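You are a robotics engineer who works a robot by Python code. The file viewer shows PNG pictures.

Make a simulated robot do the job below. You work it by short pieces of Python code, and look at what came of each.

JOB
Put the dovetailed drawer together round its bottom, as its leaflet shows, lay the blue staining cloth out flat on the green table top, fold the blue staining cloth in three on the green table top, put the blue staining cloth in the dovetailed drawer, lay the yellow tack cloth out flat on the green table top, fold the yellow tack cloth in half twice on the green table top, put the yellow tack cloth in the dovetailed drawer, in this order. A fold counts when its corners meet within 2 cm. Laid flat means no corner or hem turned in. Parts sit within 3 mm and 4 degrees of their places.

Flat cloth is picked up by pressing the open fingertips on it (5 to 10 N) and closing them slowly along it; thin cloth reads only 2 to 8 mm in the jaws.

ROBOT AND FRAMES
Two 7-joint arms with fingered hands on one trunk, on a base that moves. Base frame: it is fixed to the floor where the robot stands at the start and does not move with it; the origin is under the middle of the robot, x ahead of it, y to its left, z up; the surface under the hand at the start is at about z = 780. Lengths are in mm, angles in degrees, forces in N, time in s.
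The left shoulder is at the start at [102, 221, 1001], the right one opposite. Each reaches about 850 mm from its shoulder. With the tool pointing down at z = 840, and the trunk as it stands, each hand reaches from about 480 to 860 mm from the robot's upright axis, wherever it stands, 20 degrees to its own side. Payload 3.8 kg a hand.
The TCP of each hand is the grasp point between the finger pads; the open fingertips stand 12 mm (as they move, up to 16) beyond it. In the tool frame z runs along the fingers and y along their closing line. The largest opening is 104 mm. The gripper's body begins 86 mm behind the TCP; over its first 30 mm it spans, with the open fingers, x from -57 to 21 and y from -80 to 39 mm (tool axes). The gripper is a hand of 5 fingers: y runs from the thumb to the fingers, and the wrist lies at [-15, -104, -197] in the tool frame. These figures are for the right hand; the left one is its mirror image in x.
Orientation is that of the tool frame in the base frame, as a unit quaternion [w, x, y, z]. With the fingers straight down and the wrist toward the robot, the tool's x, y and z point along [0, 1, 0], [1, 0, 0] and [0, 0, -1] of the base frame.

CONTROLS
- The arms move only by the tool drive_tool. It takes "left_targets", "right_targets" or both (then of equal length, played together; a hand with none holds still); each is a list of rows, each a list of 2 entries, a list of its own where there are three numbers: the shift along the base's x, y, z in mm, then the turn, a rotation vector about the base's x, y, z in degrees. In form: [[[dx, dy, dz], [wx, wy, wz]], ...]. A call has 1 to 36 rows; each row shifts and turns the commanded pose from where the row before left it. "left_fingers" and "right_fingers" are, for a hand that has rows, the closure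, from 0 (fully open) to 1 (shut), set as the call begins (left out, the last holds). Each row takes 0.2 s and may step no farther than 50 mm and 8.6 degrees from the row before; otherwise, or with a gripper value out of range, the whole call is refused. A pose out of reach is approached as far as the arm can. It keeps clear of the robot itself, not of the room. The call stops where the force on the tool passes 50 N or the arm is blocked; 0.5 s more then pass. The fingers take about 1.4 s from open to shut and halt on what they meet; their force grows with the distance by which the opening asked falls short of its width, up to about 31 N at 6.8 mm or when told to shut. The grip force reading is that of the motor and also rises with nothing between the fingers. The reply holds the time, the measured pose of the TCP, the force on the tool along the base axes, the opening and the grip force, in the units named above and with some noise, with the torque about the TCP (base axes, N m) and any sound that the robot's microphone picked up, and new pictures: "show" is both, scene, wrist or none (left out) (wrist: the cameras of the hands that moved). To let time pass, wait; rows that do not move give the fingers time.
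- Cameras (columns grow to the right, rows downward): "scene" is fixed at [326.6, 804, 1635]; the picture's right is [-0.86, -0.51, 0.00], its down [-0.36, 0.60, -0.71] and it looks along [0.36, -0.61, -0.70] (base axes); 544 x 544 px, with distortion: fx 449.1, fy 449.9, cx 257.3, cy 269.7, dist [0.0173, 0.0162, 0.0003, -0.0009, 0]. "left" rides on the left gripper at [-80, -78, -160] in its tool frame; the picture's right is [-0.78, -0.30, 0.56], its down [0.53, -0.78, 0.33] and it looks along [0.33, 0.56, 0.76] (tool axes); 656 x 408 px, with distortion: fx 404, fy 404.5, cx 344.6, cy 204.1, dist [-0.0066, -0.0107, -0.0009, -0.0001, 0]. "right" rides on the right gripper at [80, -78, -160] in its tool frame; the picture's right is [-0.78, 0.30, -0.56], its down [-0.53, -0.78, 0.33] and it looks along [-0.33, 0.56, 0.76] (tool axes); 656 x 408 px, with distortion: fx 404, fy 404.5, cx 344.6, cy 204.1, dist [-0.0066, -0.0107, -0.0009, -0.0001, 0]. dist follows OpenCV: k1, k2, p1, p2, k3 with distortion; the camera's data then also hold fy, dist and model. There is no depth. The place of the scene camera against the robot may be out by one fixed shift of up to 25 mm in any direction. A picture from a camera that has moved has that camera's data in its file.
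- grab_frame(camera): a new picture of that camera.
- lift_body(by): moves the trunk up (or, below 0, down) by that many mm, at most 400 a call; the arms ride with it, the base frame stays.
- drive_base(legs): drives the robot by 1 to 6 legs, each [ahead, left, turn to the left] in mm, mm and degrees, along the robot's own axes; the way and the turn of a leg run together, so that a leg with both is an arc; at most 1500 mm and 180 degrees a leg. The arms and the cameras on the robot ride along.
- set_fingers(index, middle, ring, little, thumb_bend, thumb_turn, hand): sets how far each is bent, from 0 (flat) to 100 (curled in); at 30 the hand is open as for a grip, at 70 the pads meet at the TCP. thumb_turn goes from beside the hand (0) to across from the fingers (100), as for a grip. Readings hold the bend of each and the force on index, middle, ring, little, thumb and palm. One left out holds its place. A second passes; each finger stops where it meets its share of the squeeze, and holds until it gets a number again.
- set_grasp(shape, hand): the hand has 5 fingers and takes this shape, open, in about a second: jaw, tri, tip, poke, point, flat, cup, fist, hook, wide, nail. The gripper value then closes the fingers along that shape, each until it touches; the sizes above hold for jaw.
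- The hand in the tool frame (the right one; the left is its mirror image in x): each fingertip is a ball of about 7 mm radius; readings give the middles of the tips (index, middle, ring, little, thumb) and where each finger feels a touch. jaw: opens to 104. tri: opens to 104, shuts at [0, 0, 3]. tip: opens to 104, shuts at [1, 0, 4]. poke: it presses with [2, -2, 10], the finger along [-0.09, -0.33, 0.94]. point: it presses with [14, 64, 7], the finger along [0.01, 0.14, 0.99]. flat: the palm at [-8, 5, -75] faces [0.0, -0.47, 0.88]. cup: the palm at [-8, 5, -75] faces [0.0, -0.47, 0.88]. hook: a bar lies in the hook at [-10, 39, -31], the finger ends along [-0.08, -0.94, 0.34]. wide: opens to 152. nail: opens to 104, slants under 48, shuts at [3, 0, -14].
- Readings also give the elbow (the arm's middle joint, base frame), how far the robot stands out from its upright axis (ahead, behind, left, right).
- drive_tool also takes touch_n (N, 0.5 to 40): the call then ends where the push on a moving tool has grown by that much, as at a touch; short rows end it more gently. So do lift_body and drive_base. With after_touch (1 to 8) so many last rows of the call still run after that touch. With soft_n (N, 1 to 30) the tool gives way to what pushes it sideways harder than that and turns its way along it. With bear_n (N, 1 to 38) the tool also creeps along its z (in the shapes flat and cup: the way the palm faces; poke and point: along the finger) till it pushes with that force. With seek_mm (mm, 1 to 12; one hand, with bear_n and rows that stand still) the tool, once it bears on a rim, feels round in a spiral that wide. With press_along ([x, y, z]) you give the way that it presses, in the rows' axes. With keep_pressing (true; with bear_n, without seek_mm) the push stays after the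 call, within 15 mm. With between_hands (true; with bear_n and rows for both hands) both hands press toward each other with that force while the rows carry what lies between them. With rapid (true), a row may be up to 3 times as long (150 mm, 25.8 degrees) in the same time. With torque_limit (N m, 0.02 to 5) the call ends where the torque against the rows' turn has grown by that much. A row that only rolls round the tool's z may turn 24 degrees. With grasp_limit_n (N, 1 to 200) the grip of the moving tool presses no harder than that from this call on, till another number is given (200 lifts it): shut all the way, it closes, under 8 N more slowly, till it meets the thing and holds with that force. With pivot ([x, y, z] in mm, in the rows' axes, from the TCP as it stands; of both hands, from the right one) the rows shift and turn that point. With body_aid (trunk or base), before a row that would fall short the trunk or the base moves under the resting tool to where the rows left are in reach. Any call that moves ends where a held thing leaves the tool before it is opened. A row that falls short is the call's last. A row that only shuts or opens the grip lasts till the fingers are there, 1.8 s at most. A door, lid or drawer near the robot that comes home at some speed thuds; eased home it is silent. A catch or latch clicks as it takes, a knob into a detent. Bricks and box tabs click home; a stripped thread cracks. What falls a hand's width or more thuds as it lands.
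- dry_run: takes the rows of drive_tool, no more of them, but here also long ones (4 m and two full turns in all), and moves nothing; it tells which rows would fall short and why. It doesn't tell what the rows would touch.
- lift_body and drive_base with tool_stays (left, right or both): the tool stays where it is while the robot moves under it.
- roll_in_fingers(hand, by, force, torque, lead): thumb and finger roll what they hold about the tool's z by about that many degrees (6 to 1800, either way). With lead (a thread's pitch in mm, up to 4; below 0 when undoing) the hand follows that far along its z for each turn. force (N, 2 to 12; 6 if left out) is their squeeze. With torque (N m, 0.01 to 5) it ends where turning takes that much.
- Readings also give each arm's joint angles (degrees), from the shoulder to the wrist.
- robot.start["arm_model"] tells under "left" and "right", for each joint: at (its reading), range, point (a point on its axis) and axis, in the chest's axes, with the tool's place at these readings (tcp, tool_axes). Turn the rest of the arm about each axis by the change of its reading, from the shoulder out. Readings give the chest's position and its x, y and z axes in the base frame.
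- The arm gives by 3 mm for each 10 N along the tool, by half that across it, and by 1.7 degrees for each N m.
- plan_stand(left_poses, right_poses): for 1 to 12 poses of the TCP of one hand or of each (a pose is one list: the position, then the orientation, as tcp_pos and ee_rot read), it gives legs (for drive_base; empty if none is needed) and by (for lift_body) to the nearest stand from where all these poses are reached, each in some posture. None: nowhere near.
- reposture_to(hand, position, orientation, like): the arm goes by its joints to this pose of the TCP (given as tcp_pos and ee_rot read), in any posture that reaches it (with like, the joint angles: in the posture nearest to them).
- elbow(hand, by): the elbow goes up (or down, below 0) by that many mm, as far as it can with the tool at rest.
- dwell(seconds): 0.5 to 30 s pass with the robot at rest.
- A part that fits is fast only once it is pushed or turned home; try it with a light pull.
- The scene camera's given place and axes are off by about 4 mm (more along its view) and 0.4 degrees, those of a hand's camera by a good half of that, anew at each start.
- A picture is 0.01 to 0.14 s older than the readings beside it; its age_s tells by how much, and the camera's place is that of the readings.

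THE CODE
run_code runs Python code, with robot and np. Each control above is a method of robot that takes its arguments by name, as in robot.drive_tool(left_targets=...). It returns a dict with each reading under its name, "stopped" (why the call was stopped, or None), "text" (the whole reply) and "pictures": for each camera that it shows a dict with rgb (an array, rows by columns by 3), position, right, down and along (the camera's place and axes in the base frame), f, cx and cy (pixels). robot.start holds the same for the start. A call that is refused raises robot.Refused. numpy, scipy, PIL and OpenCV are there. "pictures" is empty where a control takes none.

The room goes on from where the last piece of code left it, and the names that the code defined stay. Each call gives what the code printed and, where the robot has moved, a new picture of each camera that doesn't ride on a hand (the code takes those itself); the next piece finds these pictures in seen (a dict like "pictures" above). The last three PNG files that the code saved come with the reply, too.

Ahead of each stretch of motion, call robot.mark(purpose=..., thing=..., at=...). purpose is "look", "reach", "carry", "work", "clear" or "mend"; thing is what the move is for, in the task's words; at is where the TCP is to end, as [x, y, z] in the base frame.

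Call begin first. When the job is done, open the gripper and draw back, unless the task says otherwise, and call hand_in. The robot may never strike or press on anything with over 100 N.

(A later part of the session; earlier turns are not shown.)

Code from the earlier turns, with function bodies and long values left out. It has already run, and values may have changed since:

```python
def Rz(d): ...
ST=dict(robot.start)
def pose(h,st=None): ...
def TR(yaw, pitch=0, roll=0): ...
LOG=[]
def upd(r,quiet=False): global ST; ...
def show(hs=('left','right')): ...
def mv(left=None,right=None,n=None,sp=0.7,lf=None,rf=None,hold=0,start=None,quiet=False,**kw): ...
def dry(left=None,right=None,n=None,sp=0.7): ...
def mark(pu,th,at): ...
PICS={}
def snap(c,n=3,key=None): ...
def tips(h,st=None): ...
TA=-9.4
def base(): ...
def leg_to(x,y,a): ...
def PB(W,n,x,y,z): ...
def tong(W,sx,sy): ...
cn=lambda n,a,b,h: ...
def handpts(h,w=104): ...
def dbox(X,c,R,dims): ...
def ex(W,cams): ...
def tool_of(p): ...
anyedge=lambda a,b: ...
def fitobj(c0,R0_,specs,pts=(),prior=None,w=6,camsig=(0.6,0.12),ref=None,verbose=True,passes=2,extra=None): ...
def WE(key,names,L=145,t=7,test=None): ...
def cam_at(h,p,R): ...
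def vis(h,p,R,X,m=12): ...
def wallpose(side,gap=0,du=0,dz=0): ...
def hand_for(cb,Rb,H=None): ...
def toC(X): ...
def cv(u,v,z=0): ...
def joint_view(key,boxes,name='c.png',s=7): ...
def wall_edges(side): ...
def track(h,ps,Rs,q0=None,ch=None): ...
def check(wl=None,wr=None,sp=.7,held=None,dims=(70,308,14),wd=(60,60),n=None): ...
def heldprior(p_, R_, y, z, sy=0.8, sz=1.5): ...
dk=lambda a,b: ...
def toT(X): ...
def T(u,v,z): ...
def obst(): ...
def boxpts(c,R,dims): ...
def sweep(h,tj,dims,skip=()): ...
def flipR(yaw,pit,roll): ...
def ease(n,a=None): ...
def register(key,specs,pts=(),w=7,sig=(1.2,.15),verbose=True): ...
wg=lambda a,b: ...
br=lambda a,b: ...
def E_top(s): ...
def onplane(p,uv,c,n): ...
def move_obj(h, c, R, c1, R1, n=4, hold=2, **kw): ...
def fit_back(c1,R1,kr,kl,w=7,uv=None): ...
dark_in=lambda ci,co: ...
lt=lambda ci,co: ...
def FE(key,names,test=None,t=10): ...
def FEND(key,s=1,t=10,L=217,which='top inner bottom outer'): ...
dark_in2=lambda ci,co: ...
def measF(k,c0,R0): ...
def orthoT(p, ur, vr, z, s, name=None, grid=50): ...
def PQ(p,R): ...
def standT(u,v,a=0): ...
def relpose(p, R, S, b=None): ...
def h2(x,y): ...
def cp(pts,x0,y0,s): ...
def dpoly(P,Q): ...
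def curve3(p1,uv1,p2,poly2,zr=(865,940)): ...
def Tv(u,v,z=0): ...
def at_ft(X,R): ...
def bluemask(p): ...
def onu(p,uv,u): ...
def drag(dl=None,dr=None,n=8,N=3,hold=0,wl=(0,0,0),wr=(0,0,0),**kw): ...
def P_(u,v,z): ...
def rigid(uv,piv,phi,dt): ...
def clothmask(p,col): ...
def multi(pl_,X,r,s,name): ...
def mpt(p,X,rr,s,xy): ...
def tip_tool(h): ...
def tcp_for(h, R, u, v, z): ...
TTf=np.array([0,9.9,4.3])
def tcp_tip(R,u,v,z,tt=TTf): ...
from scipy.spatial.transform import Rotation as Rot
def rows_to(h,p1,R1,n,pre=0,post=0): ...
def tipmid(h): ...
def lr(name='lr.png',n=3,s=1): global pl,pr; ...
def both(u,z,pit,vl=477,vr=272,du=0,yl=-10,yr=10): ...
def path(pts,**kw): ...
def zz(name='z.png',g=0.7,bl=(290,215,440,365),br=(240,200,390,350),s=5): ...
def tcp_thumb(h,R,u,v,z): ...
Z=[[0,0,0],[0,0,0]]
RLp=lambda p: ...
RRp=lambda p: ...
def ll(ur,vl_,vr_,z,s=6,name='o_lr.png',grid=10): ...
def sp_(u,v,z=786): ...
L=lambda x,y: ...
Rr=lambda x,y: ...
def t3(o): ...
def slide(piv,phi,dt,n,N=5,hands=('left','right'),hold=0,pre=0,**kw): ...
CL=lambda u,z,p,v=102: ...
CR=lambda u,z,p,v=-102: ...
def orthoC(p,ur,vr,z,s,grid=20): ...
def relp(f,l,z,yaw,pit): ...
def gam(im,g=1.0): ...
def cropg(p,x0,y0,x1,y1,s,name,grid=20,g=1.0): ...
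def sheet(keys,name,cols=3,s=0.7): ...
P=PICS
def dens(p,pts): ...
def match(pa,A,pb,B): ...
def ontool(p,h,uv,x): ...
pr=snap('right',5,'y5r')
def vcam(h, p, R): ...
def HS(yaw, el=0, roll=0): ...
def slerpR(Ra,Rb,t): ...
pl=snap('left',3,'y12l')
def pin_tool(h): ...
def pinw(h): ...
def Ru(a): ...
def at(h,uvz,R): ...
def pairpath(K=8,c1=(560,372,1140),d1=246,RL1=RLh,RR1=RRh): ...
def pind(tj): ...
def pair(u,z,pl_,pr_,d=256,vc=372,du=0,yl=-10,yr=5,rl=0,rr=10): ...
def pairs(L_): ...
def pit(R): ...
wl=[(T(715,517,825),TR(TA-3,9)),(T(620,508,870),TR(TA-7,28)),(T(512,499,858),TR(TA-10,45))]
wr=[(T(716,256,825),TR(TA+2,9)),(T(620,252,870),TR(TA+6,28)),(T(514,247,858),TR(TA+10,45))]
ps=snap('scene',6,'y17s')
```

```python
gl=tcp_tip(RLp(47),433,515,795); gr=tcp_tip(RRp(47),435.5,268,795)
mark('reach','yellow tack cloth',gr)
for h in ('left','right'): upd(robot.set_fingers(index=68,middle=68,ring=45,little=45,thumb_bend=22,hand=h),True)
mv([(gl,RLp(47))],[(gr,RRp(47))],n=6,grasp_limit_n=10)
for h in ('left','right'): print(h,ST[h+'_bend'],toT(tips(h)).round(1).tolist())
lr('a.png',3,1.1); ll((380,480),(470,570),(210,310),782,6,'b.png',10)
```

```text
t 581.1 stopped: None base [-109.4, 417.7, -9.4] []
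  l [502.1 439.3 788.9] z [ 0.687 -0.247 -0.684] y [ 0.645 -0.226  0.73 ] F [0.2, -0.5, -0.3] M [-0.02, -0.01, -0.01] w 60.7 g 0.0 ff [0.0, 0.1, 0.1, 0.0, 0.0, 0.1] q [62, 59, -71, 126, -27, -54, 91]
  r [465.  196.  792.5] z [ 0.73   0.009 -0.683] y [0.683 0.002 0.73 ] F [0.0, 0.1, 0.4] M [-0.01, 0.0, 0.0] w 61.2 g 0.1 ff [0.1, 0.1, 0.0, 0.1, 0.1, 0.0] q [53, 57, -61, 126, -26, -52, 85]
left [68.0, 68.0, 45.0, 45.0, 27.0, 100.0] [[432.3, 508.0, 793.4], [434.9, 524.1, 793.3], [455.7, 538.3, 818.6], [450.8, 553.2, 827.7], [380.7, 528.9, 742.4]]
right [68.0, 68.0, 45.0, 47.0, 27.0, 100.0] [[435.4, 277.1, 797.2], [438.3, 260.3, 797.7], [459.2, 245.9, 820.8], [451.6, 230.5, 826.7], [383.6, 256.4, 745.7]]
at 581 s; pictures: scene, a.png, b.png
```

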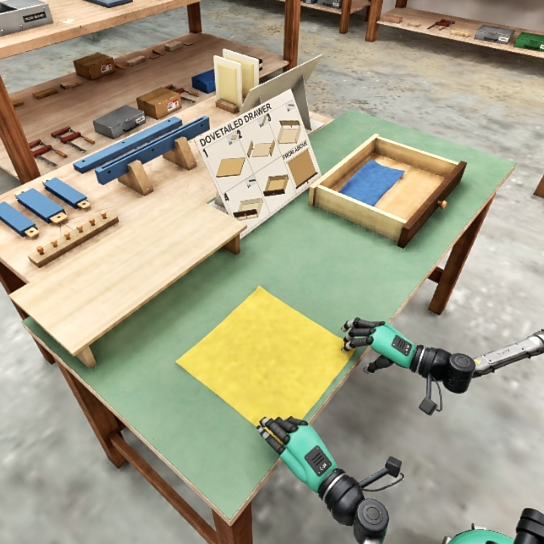

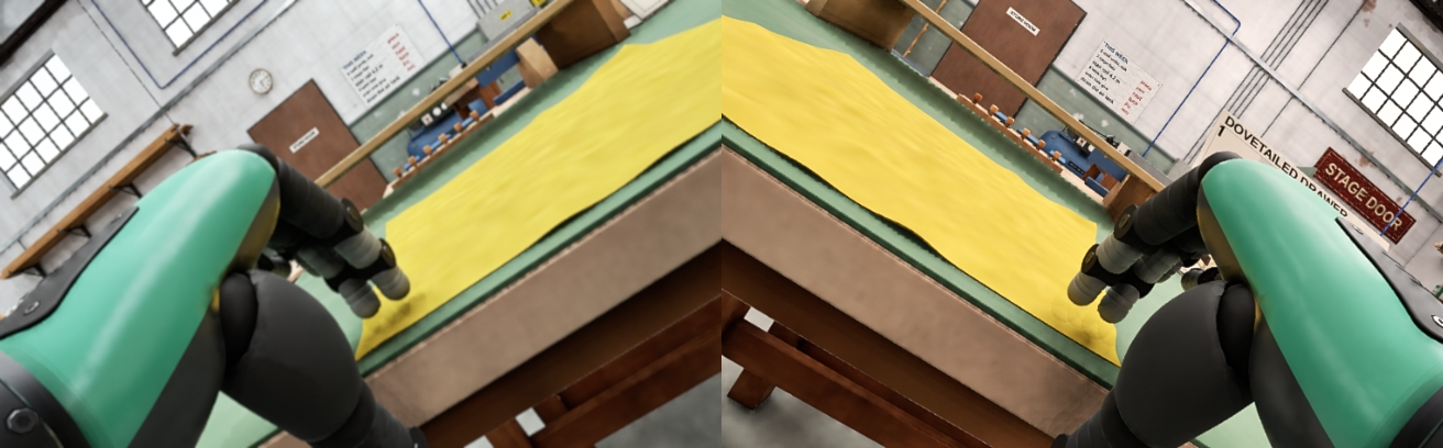

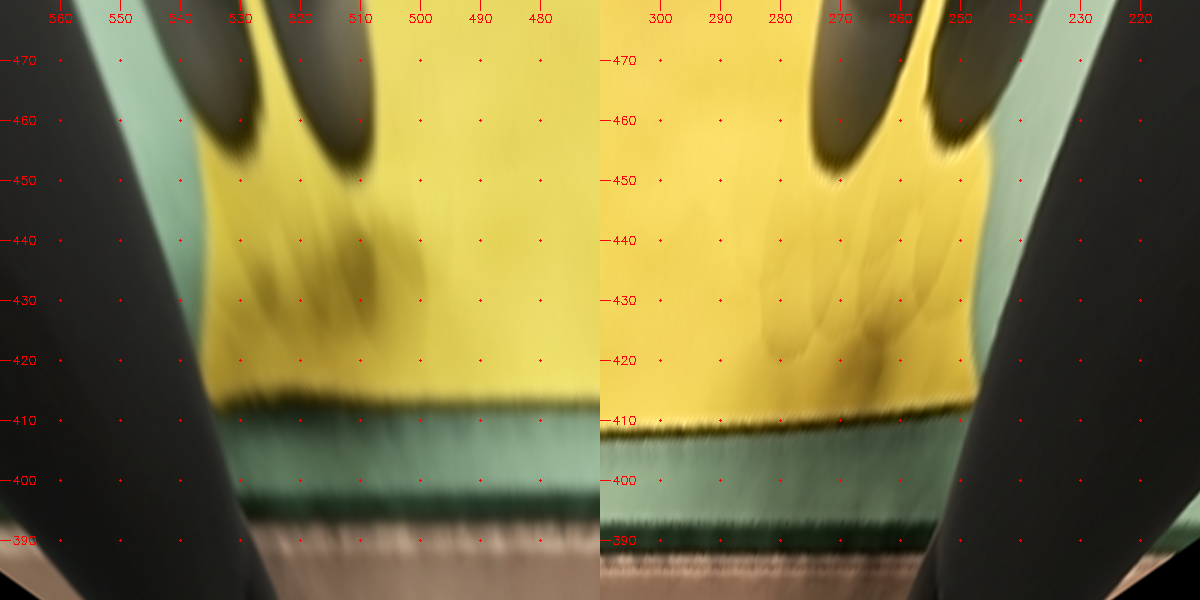

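```python
def press_drag(spec,N=3,n=6,zc=789.5,pre=2):
    # spec: hand -> (target fingertip u, dv, end R)
    a={}
    for h,(u1,dv,R1) in spec.items():
        p0,R0=pose(h); tm=tipmid(h); tt=(np.array(ST[h+'_fingertips'])[0]+np.array(ST[h+'_fingertips'])[1])/2
        dz=zc-tm[2]; pa=p0+[0,0,dz]
        p1=T(u1,tm[1]+dv,zc)-R1@tt; e=ease(n); w=np.degrees(Rot.from_matrix(R1@R0.T).as_rotvec())
        a[h+'_targets']=[[[0,0,float(dz)],[0,0,0]]]+[Z]*pre+[[((p1-pa)*(e[i+1]-e[i])).tolist(),(w*(e[i+1]-e[i])).tolist()] for i in range(n)]+[Z]
    return upd(robot.drive_tool(**a,bear_n=N,press_along=[0,0,-1]))
mark('work','yellow tack cloth',T(392,268,784))
press_drag({'left':(402.5,0,RLp(50)),'right':(402.5,0,RRp(50))},N=3.5)
for h in ('left','right'): print(h,ST[h+'_bend'],toT(tips(h)).round(1).tolist())
lr('a.png',3,1.1); zz('b.png',0.7,(290,215,440,365),(240,200,390,350),4); ps=snap('scene',4,'y18s'); orthoT(ps,(360,740),(180,580),782,2.5,'c.png',20)
```

```text
t 583.6 stopped: None base [-109.5, 417.7, -9.4] []
  l [471.9 443.  781.7] z [ 0.727 -0.25  -0.639] y [ 0.602 -0.215  0.769] F [-0.2, -0.3, 2.4] M [0.0, -0.03, 0.03] w 62.6 g 0.1 ff [0.0, 0.1, 0.0, 0.0, 0.0, 0.1] q [56, 61, -72, 130, -38, -57, 96]
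  r [430.2 200.8 781.3] z [ 0.769  0.005 -0.639] y [0.639 0.007 0.769] F [0.9, -0.4, 2.6] M [0.0, -0.04, -0.04] w 62.9 g 0.2 ff [0.0, 0.0, 0.1, 0.0, 0.1, 0.0] q [46, 59, -61, 130, -38, -53, 91]
left [66.0, 67.0, 45.0, 45.0, 27.0, 100.0] [[403.2, 505.7, 787.2], [404.8, 522.7, 787.4], [423.3, 537.2, 813.3], [417.9, 552.0, 822.0], [353.1, 527.4, 732.7]]
right [65.0, 66.0, 45.0, 47.0, 26.0, 100.0] [[402.3, 276.0, 787.6], [403.6, 258.6, 787.1], [422.4, 244.9, 811.4], [414.4, 229.5, 816.8], [351.3, 255.7, 732.0]]
at 584 s; pictures: scene, a.png, b.png, c.png
```

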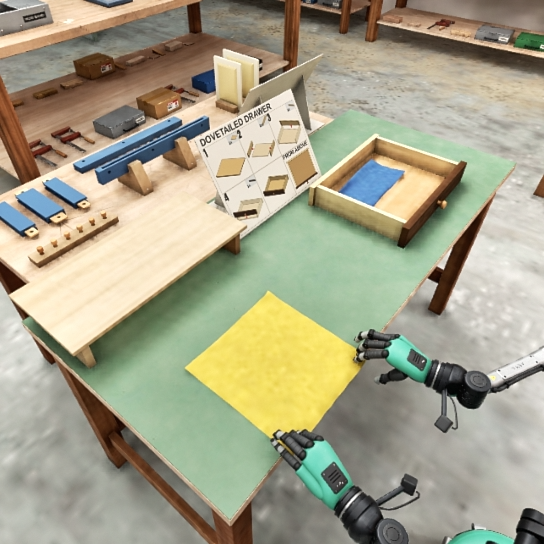

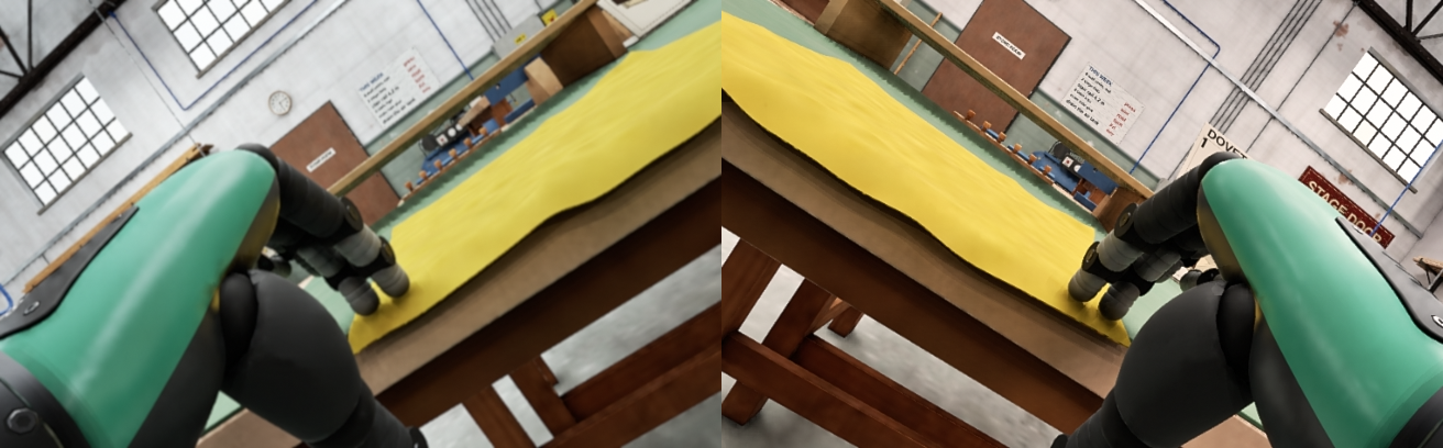

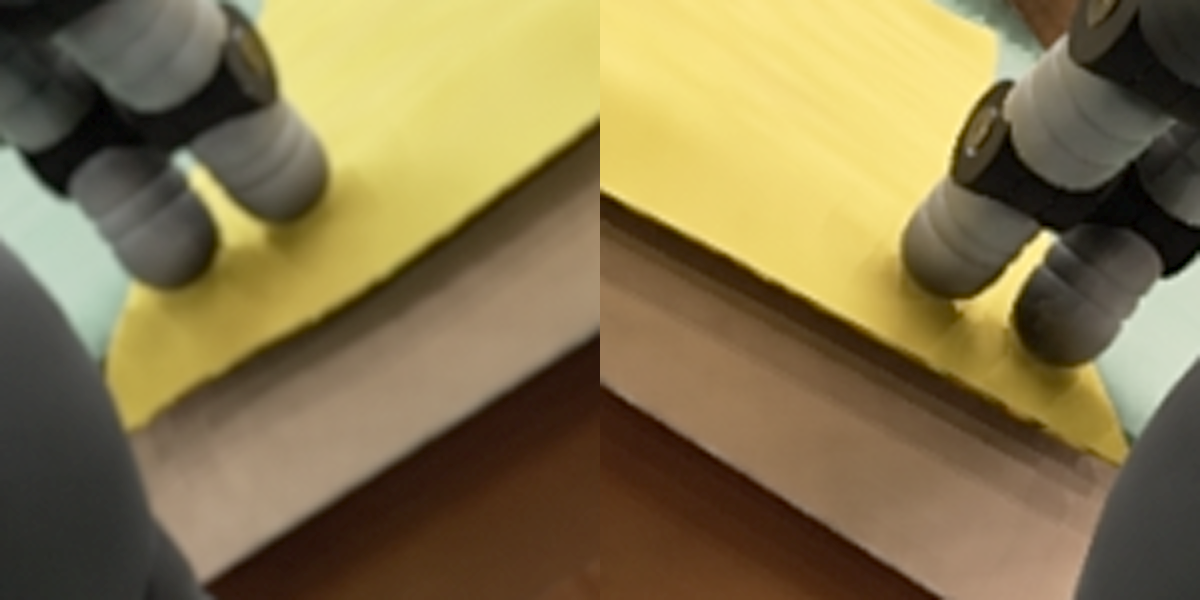

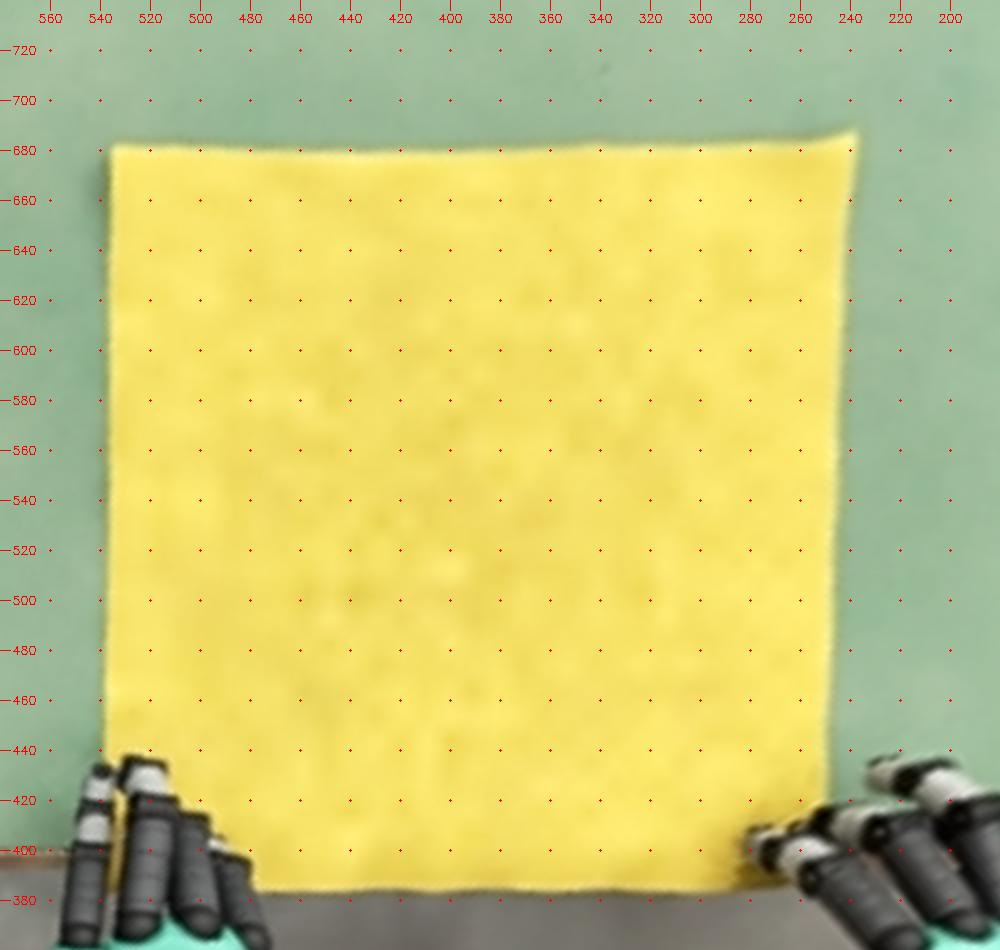

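```python
for h in ('left','right'): upd(robot.set_fingers(thumb_bend=82,hand=h),True)
show()
for h in ('left','right'): print(h,ST[h+'_bend'],toT(tips(h)).round(1).tolist())
lr('a.png',3,1.1); zz('b.png',0.7,(290,215,440,365),(240,200,390,350),4)
```

```text
t 586.3 stopped: None base [-109.4, 417.7, -9.4] []
  l [471.1 443.1 781.5] z [ 0.725 -0.251 -0.641] y [ 0.604 -0.217  0.767] F [-0.5, -0.3, 1.7] M [0.0, -0.06, -0.04] w 0.1 g 0.0 ff [0.1, 0.0, 0.0, 0.0, 0.1, 0.1] q [56, 61, -72, 130, -38, -57, 96]
  r [430.1 200.8 781.3] z [ 0.769  0.005 -0.639] y [0.639 0.007 0.769] F [0.6, 0.4, 2.1] M [0.0, -0.02, -0.01] w 13.6 g 0.1 ff [0.1, 0.1, 0.0, 0.1, 0.0, 0.0] q [46, 59, -61, 130, -38, -53, 91]
left [62.0, 66.0, 45.0, 45.0, 78.0, 100.0] [[405.5, 505.8, 790.2], [405.5, 523.3, 788.3], [422.7, 537.1, 813.0], [417.3, 551.9, 821.7], [392.3, 510.5, 787.8]]
right [65.0, 66.0, 45.0, 47.0, 65.0, 100.0] [[402.2, 276.0, 787.6], [403.5, 258.6, 787.1], [422.3, 244.8, 811.4], [414.1, 230.0, 819.1], [383.6, 267.0, 767.3]]
at 586 s; pictures: scene, a.png, b.png
```

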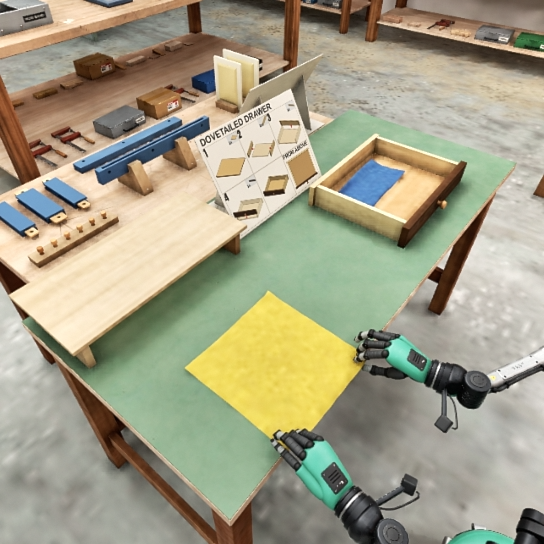

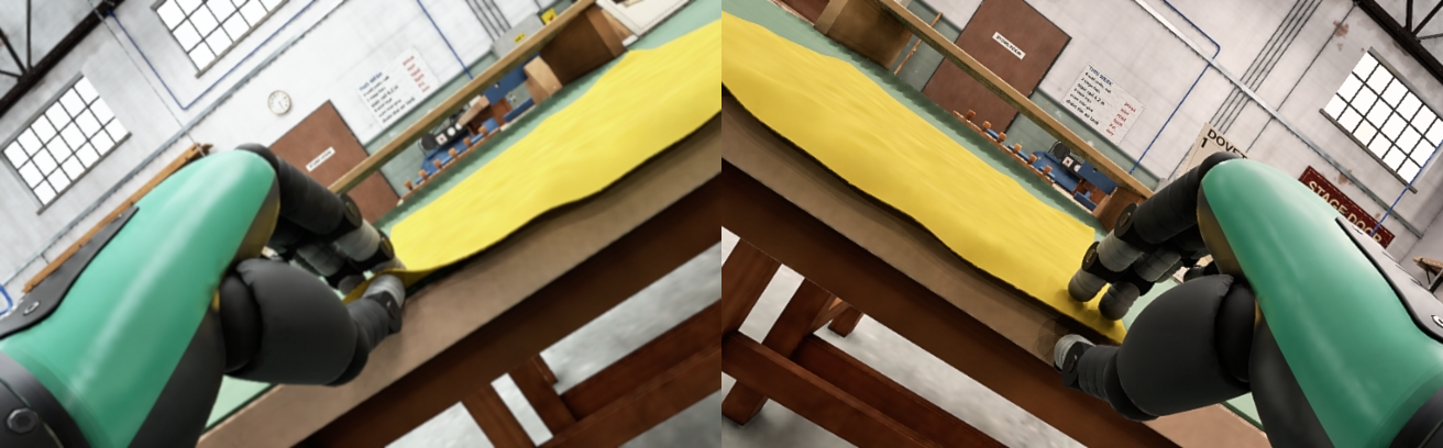

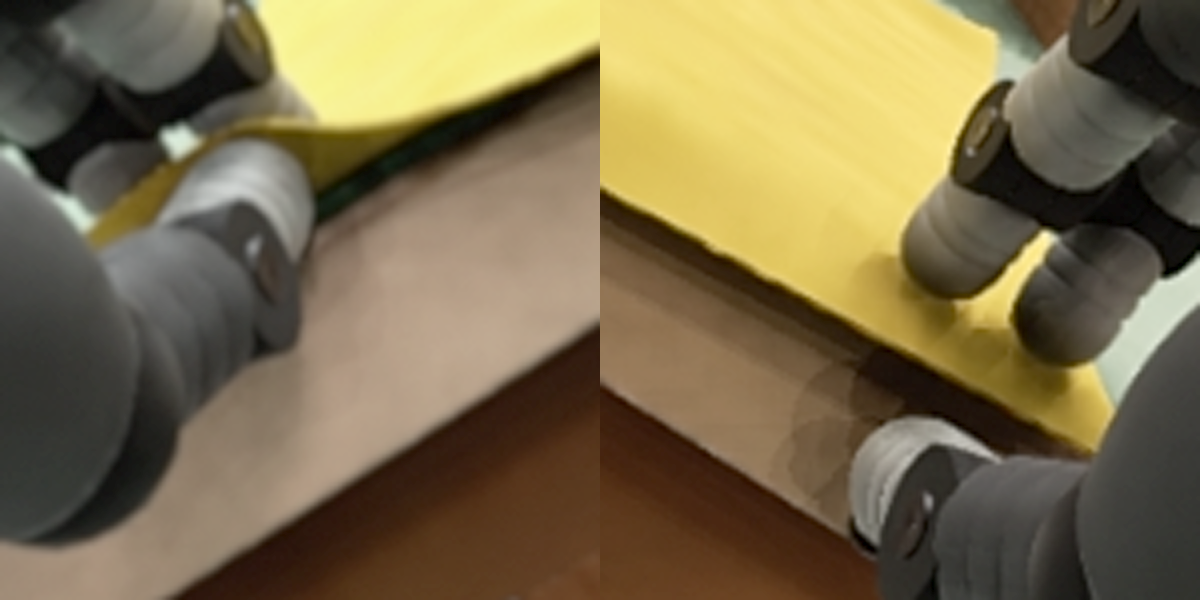

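```python
upd(robot.dwell(seconds=0.5),True)
for h in ('left','right'): print(h,ST[h+'_bend'],toT(tips(h)).round(1).tolist())
lr('a.png',3,1.1); zz('b.png',0.7,(290,215,440,365),(240,200,390,350),4)
```

```text
left [61.0, 66.0, 45.0, 45.0, 78.0, 100.0] [[405.9, 504.7, 790.4], [405.5, 523.3, 788.3], [422.5, 537.2, 813.1], [417.1, 552.0, 821.8], [392.3, 510.5, 787.8]]
right [64.0, 66.0, 45.0, 46.0, 80.0, 100.0] [[401.9, 276.6, 787.8], [404.3, 258.2, 788.0], [422.3, 244.9, 811.2], [414.5, 229.5, 817.3], [389.4, 272.3, 782.3]]
at 587 s; pictures: scene, a.png, b.png
```

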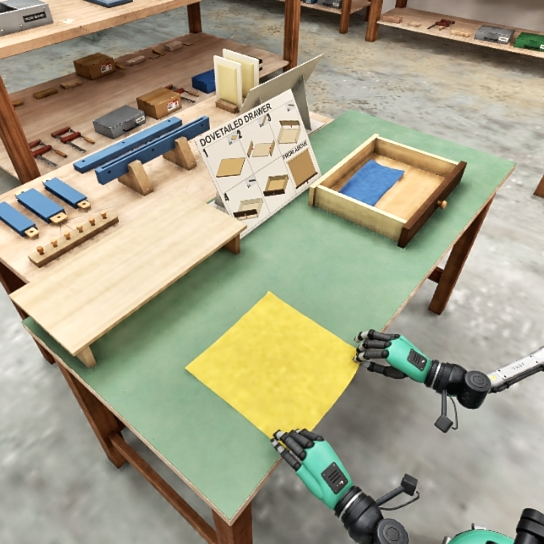

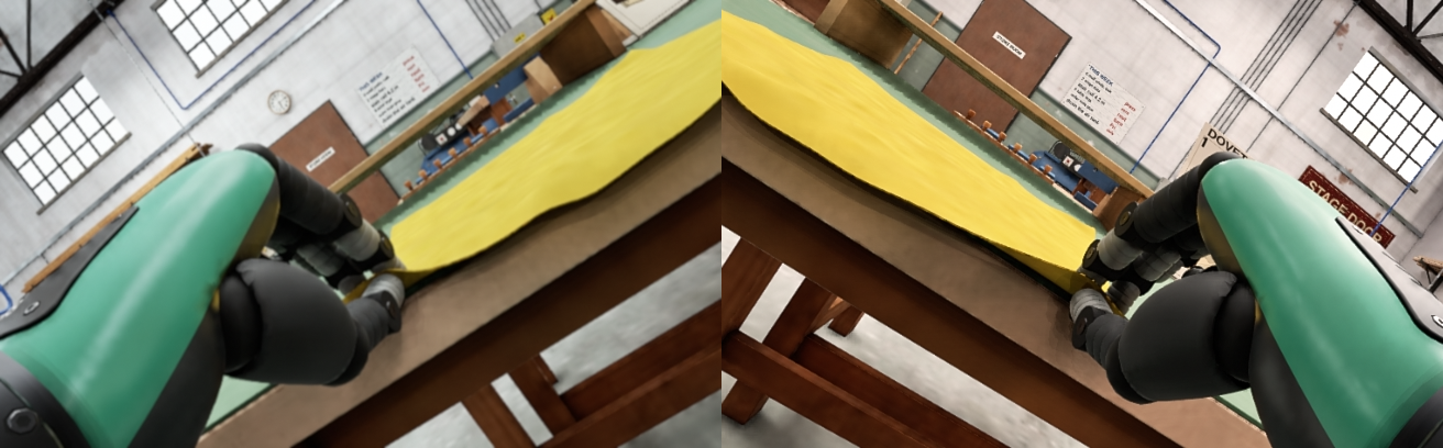

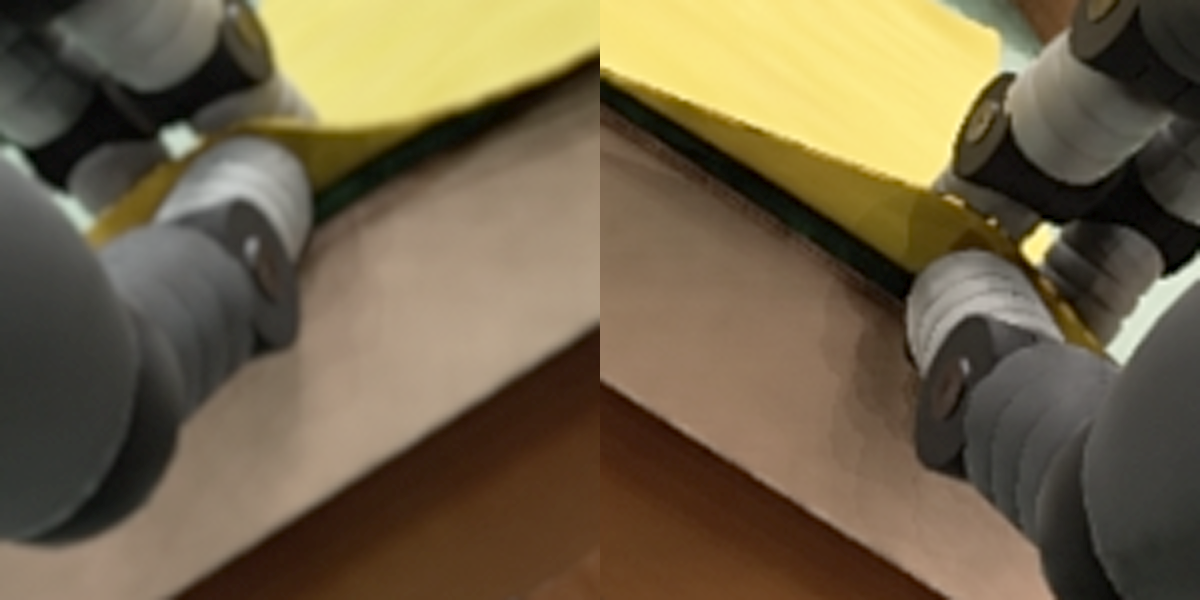

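```python
PT={h:pin_tool(h) for h in ('left','right')}; print(PT,pinw('left'),pinw('right'))
K=dict(d=234,vc=391,yl=-10,yr=10,rl=0,rr=0)
wl,wr=pairs([(397,805,43,43,K),(385,835,32,32,K)])
mark('work','yellow tack cloth',T(570,268,801))
mv(wl,wr,n=4)
PT={h:pin_tool(h) for h in ('left','right')}; print(PT,pinw('left'),pinw('right'))
lr('a.png',3,1.1); zz('b.png',0.7,(290,215,440,365),(240,200,390,350),4); ps=snap('scene',4,'y19s'); orthoT(ps,(360,740),(180,580),782,2.5,'c.png',20)
```

```text
{'left': array([-5.2 , 10.8 ,  1.05]), 'right': array([5.3 , 6.4 , 1.45])} [399.1003177  507.60564468 789.10669095] [395.64251481 274.46334668 785.07970114]
t 588.3 stopped: None base [-109.4, 417.7, -9.4] []
  l [457.3 447.2 828. ] z [ 0.495 -0.172 -0.852] y [ 0.804 -0.281  0.524] F [0.8, -0.3, -0.3] M [0.02, 0.05, -0.01] w 0.1 g 0.1 ff [0.1, 0.0, 0.0, 0.0, 0.0, 0.1] q [70, 63, -65, 138, 8, -65, 73]
  r [419.2 202.3 831.7] z [ 0.529  0.004 -0.849] y [0.849 0.01  0.529] F [-0.3, 0.1, -0.7] M [0.01, -0.02, -0.01] w 0.0 g 0.0 ff [0.1, 0.1, 0.0, 0.0, 0.1, 0.1] q [62, 61, -55, 137, 8, -65, 67]
{'left': array([-5.5 , 11.65,  1.15]), 'right': array([ 4.85, 10.4 ,  0.9 ])} [387.54466576 508.65730189 833.123136  ] [388.84312285 274.4562923  836.42701768]
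at 588 s; pictures: scene, a.png, b.png, c.png
```

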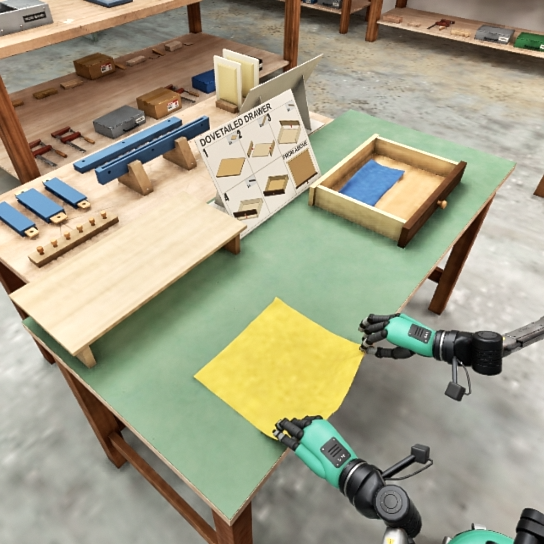

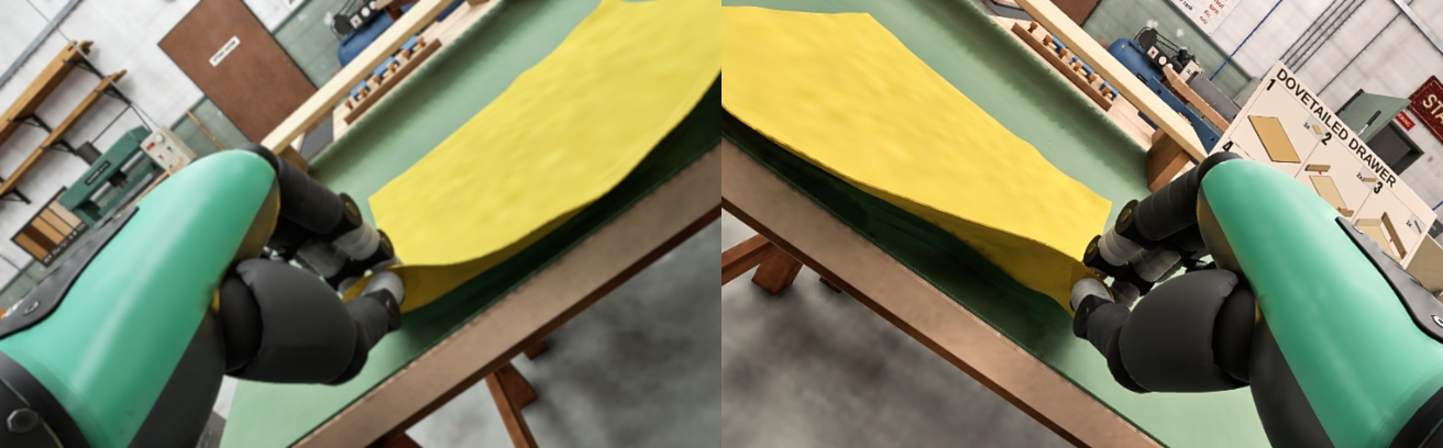

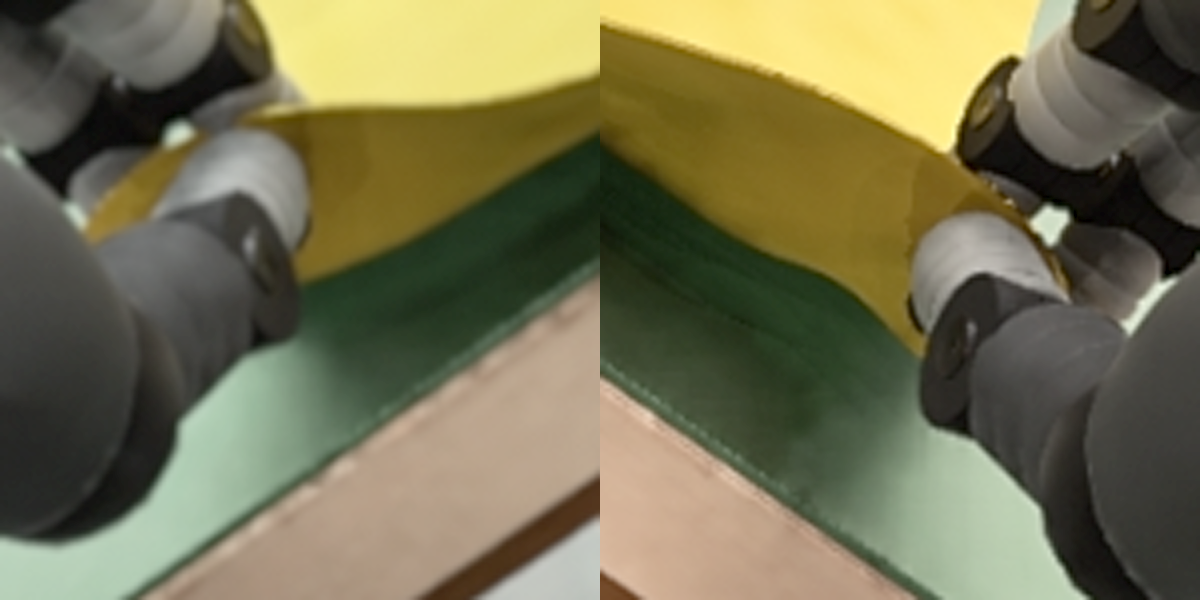

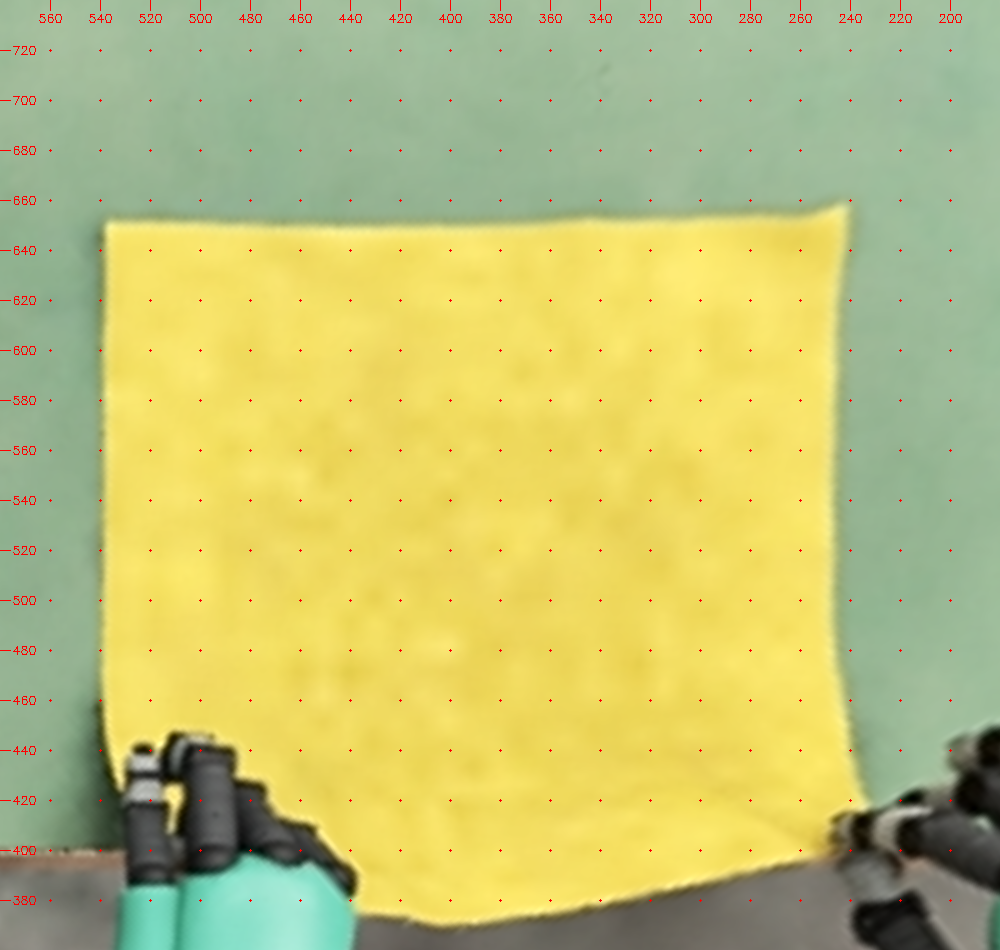

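```python
K=dict(d=237,vc=391,yl=-10,yr=10,rl=0,rr=0)
wl,wr=pairs([(372,865,18,18,K),(365,890,8,8,K),(400,908,3,3,K),(445,908,-1,-1,K),(500,880,-5,-5,K),(545,832,-8,-8,K)])
r=dry(wl,wr,sp=0.55); tj=check(wl,wr,wd=(5,5),sp=0.55); print(pind(tj))
if 'every row' in r['text']:
    mv(wl,wr,sp=0.55)
    PT={h:pin_tool(h) for h in ('left','right')}; print(PT,pinw('left'),pinw('right'))
    lr('a.png',3,1.1); ll((520,640),(460,580),(200,320),782,5,'b.png',10); ps=snap('scene',4,'y20s'); orthoT(ps,(380,680),(180,580),782,2.5,'c.png',20)
```

```text
16 rows; every row is in reach
left fingertips at the last pose, as now bent (base frame): [[623.0, 412.0, 827.0], [624.0, 429.0, 829.0], [657.0, 436.0, 829.0], [665.0, 448.0, 841.0], [615.0, 416.0, 837.0]]
right fingertips at the last pose, as now bent (base frame): [[587.0, 181.0, 826.0], [582.0, 163.0, 829.0], [612.0, 148.0, 828.0], [616.0, 134.0, 840.0], [577.0, 180.0, 837.0]]
left rows 16 maxerr 0 min margin 6 elbow clear 232 end q [ 97.  26. -64.  68.  59. -79.  27.] [307. 675. 967.]
right rows 16 maxerr 0 min margin 7 elbow clear 224 end q [ 93.  24. -57.  68.  54. -82.  25.] [202.  43. 952.]
hand-hand [142, 142, 141, 140, 138, 134, 131, 127, 124, 121, 119, 118, 116, 114, 113, 113, 112]
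[234, 235, 235, 236, 237, 237, 237, 237, 237, 237, 237, 237, 237, 237, 237, 237, 237]
t 592.0 stopped: None base [-109.4, 417.7, -9.4] []
  l [610.5 422.  836.5] z [-0.129  0.041 -0.991] y [ 0.935 -0.328 -0.135] F [0.4, -1.0, 0.2] M [0.0, 0.02, 0.0] w 0.1 g 0.0 ff [0.1, 0.1, 0.1, 0.0, 0.0, 0.0] q [97, 26, -63, 69, 59, -80, 27]
  r [572.2 174.3 835.1] z [-0.138  0.002 -0.99 ] y [ 0.99   0.013 -0.138] F [-0.4, 0.2, -0.6] M [0.03, 0.01, 0.01] w 0.0 g 0.0 ff [0.0, 0.0, 0.0, 0.1, 0.0, 0.0] q [93, 24, -57, 68, 54, -82, 24]
{'left': array([-5. , 11.8,  1.5]), 'right': array([ 4.9 , 10.95,  1.1 ])} [543.8319413  509.12585518 833.44047446] [545.71315299 272.12606481 832.51522426]
at 592 s; pictures: scene, a.png, b.png, c.png
```

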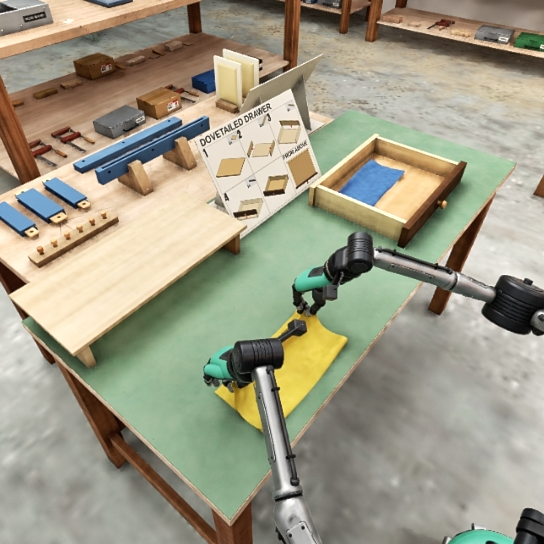

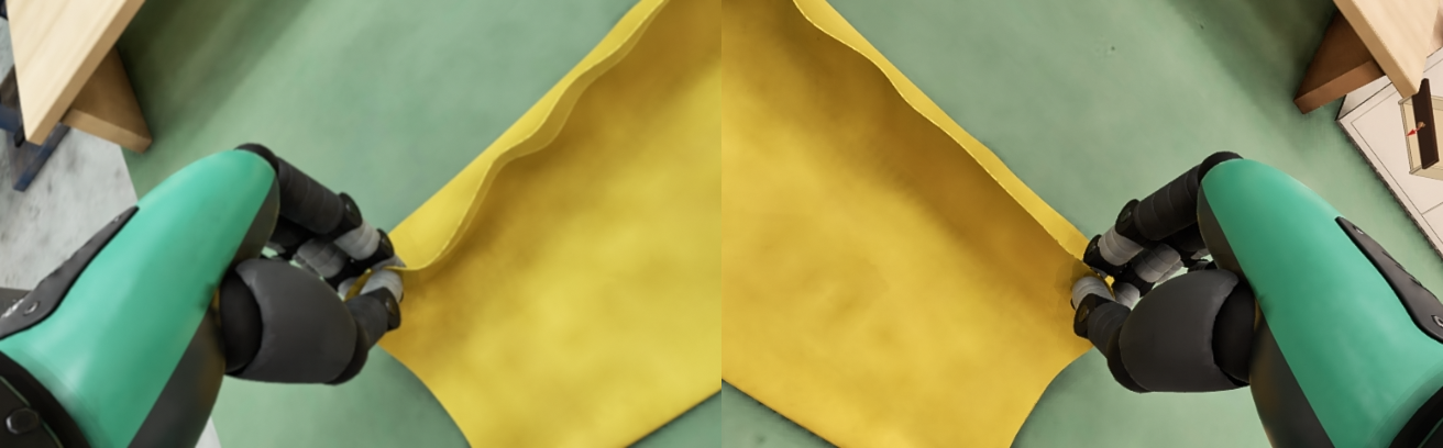

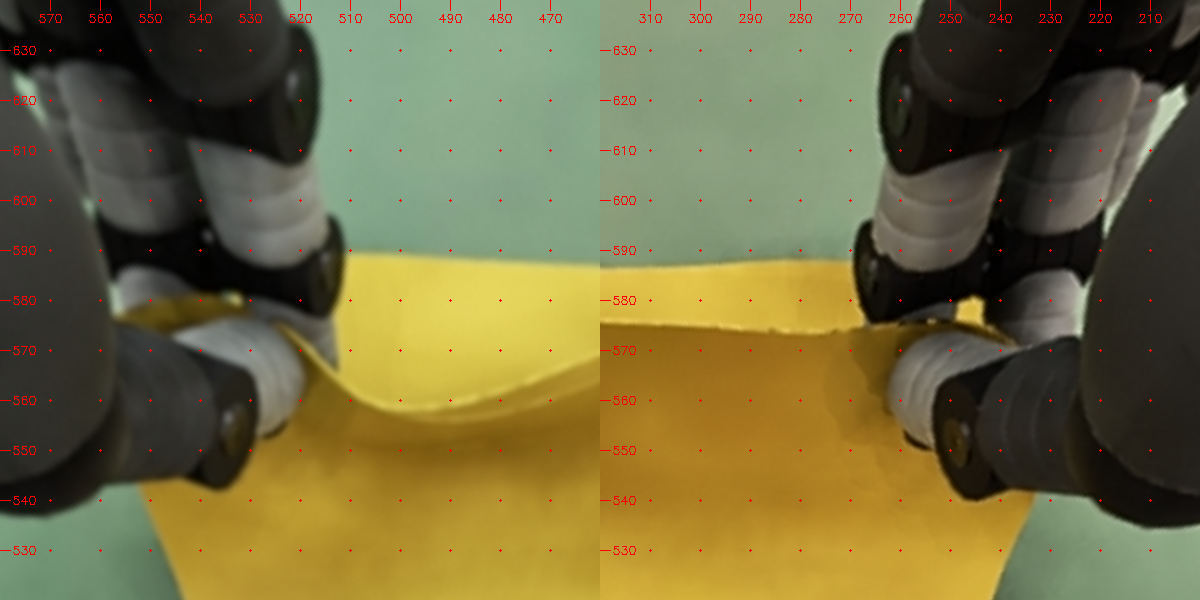

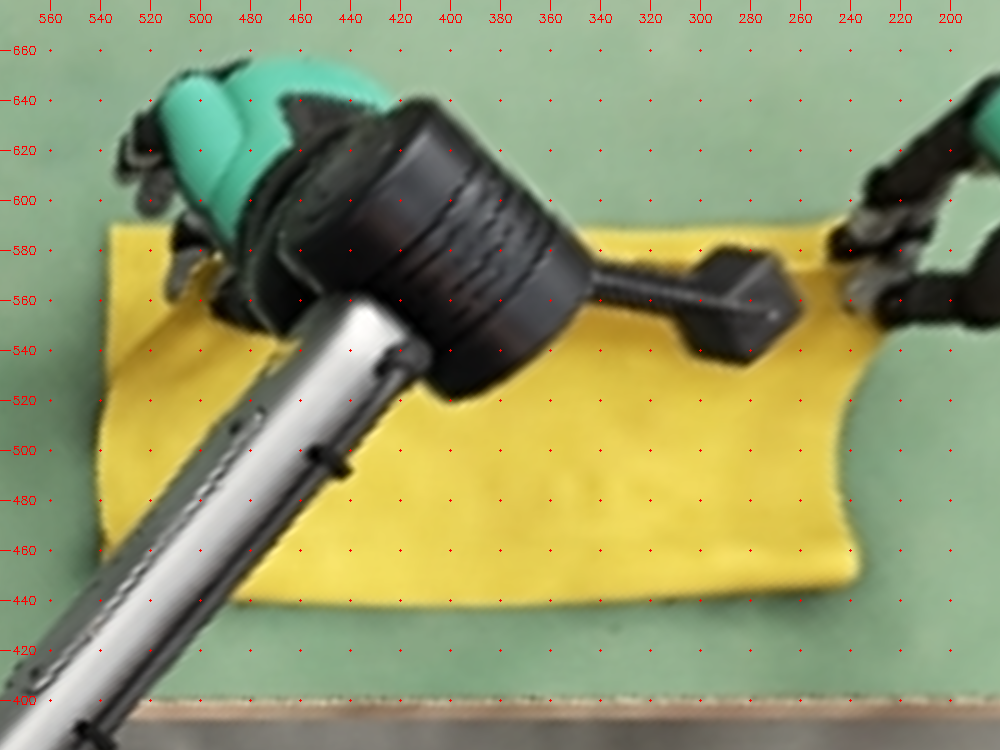

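```python
K=dict(d=238,vc=388,yl=-8,yr=8,rl=0,rr=0)
wl,wr=pairs([(562,813,-8,-8,K),(574,800.5,-8,-8,K)])
mv(wl,wr,n=5,grasp_limit_n=20)
print(pinw('left'),pinw('right'))
lr('a.png',3,1.1); ll((510,630),(460,580),(200,320),783,5,'b.png',10); ps=snap('scene',4,'y21s'); orthoT(ps,(380,680),(180,580),782,2.5,'c.png',20)
```

```text
t 593.7 stopped: None base [-109.4, 417.7, -9.4] []
  l [639.7 413.8 802. ] z [-0.134  0.041 -0.99 ] y [ 0.944 -0.3   -0.14 ] F [-0.7, -0.6, -0.2] M [0.0, 0.05, -0.01] w 0.1 g 0.0 ff [0.0, 0.0, 0.1, 0.0, 0.0, 0.0] q [96, 20, -64, 57, 57, -74, 24]
  r [599.3 168.5 803.1] z [-0.141  0.002 -0.99 ] y [ 0.99  -0.023 -0.141] F [-0.2, 0.8, -0.2] M [-0.03, 0.02, -0.02] w 0.0 g 0.1 ff [0.1, 0.1, 0.0, 0.0, 0.0, 0.0] q [93, 19, -58, 57, 52, -77, 22]
[574.16854286 506.13082176 798.87500495] [573.62035682 270.47222485 800.45794243]
at 594 s; pictures: scene, a.png, b.png, c.png
```

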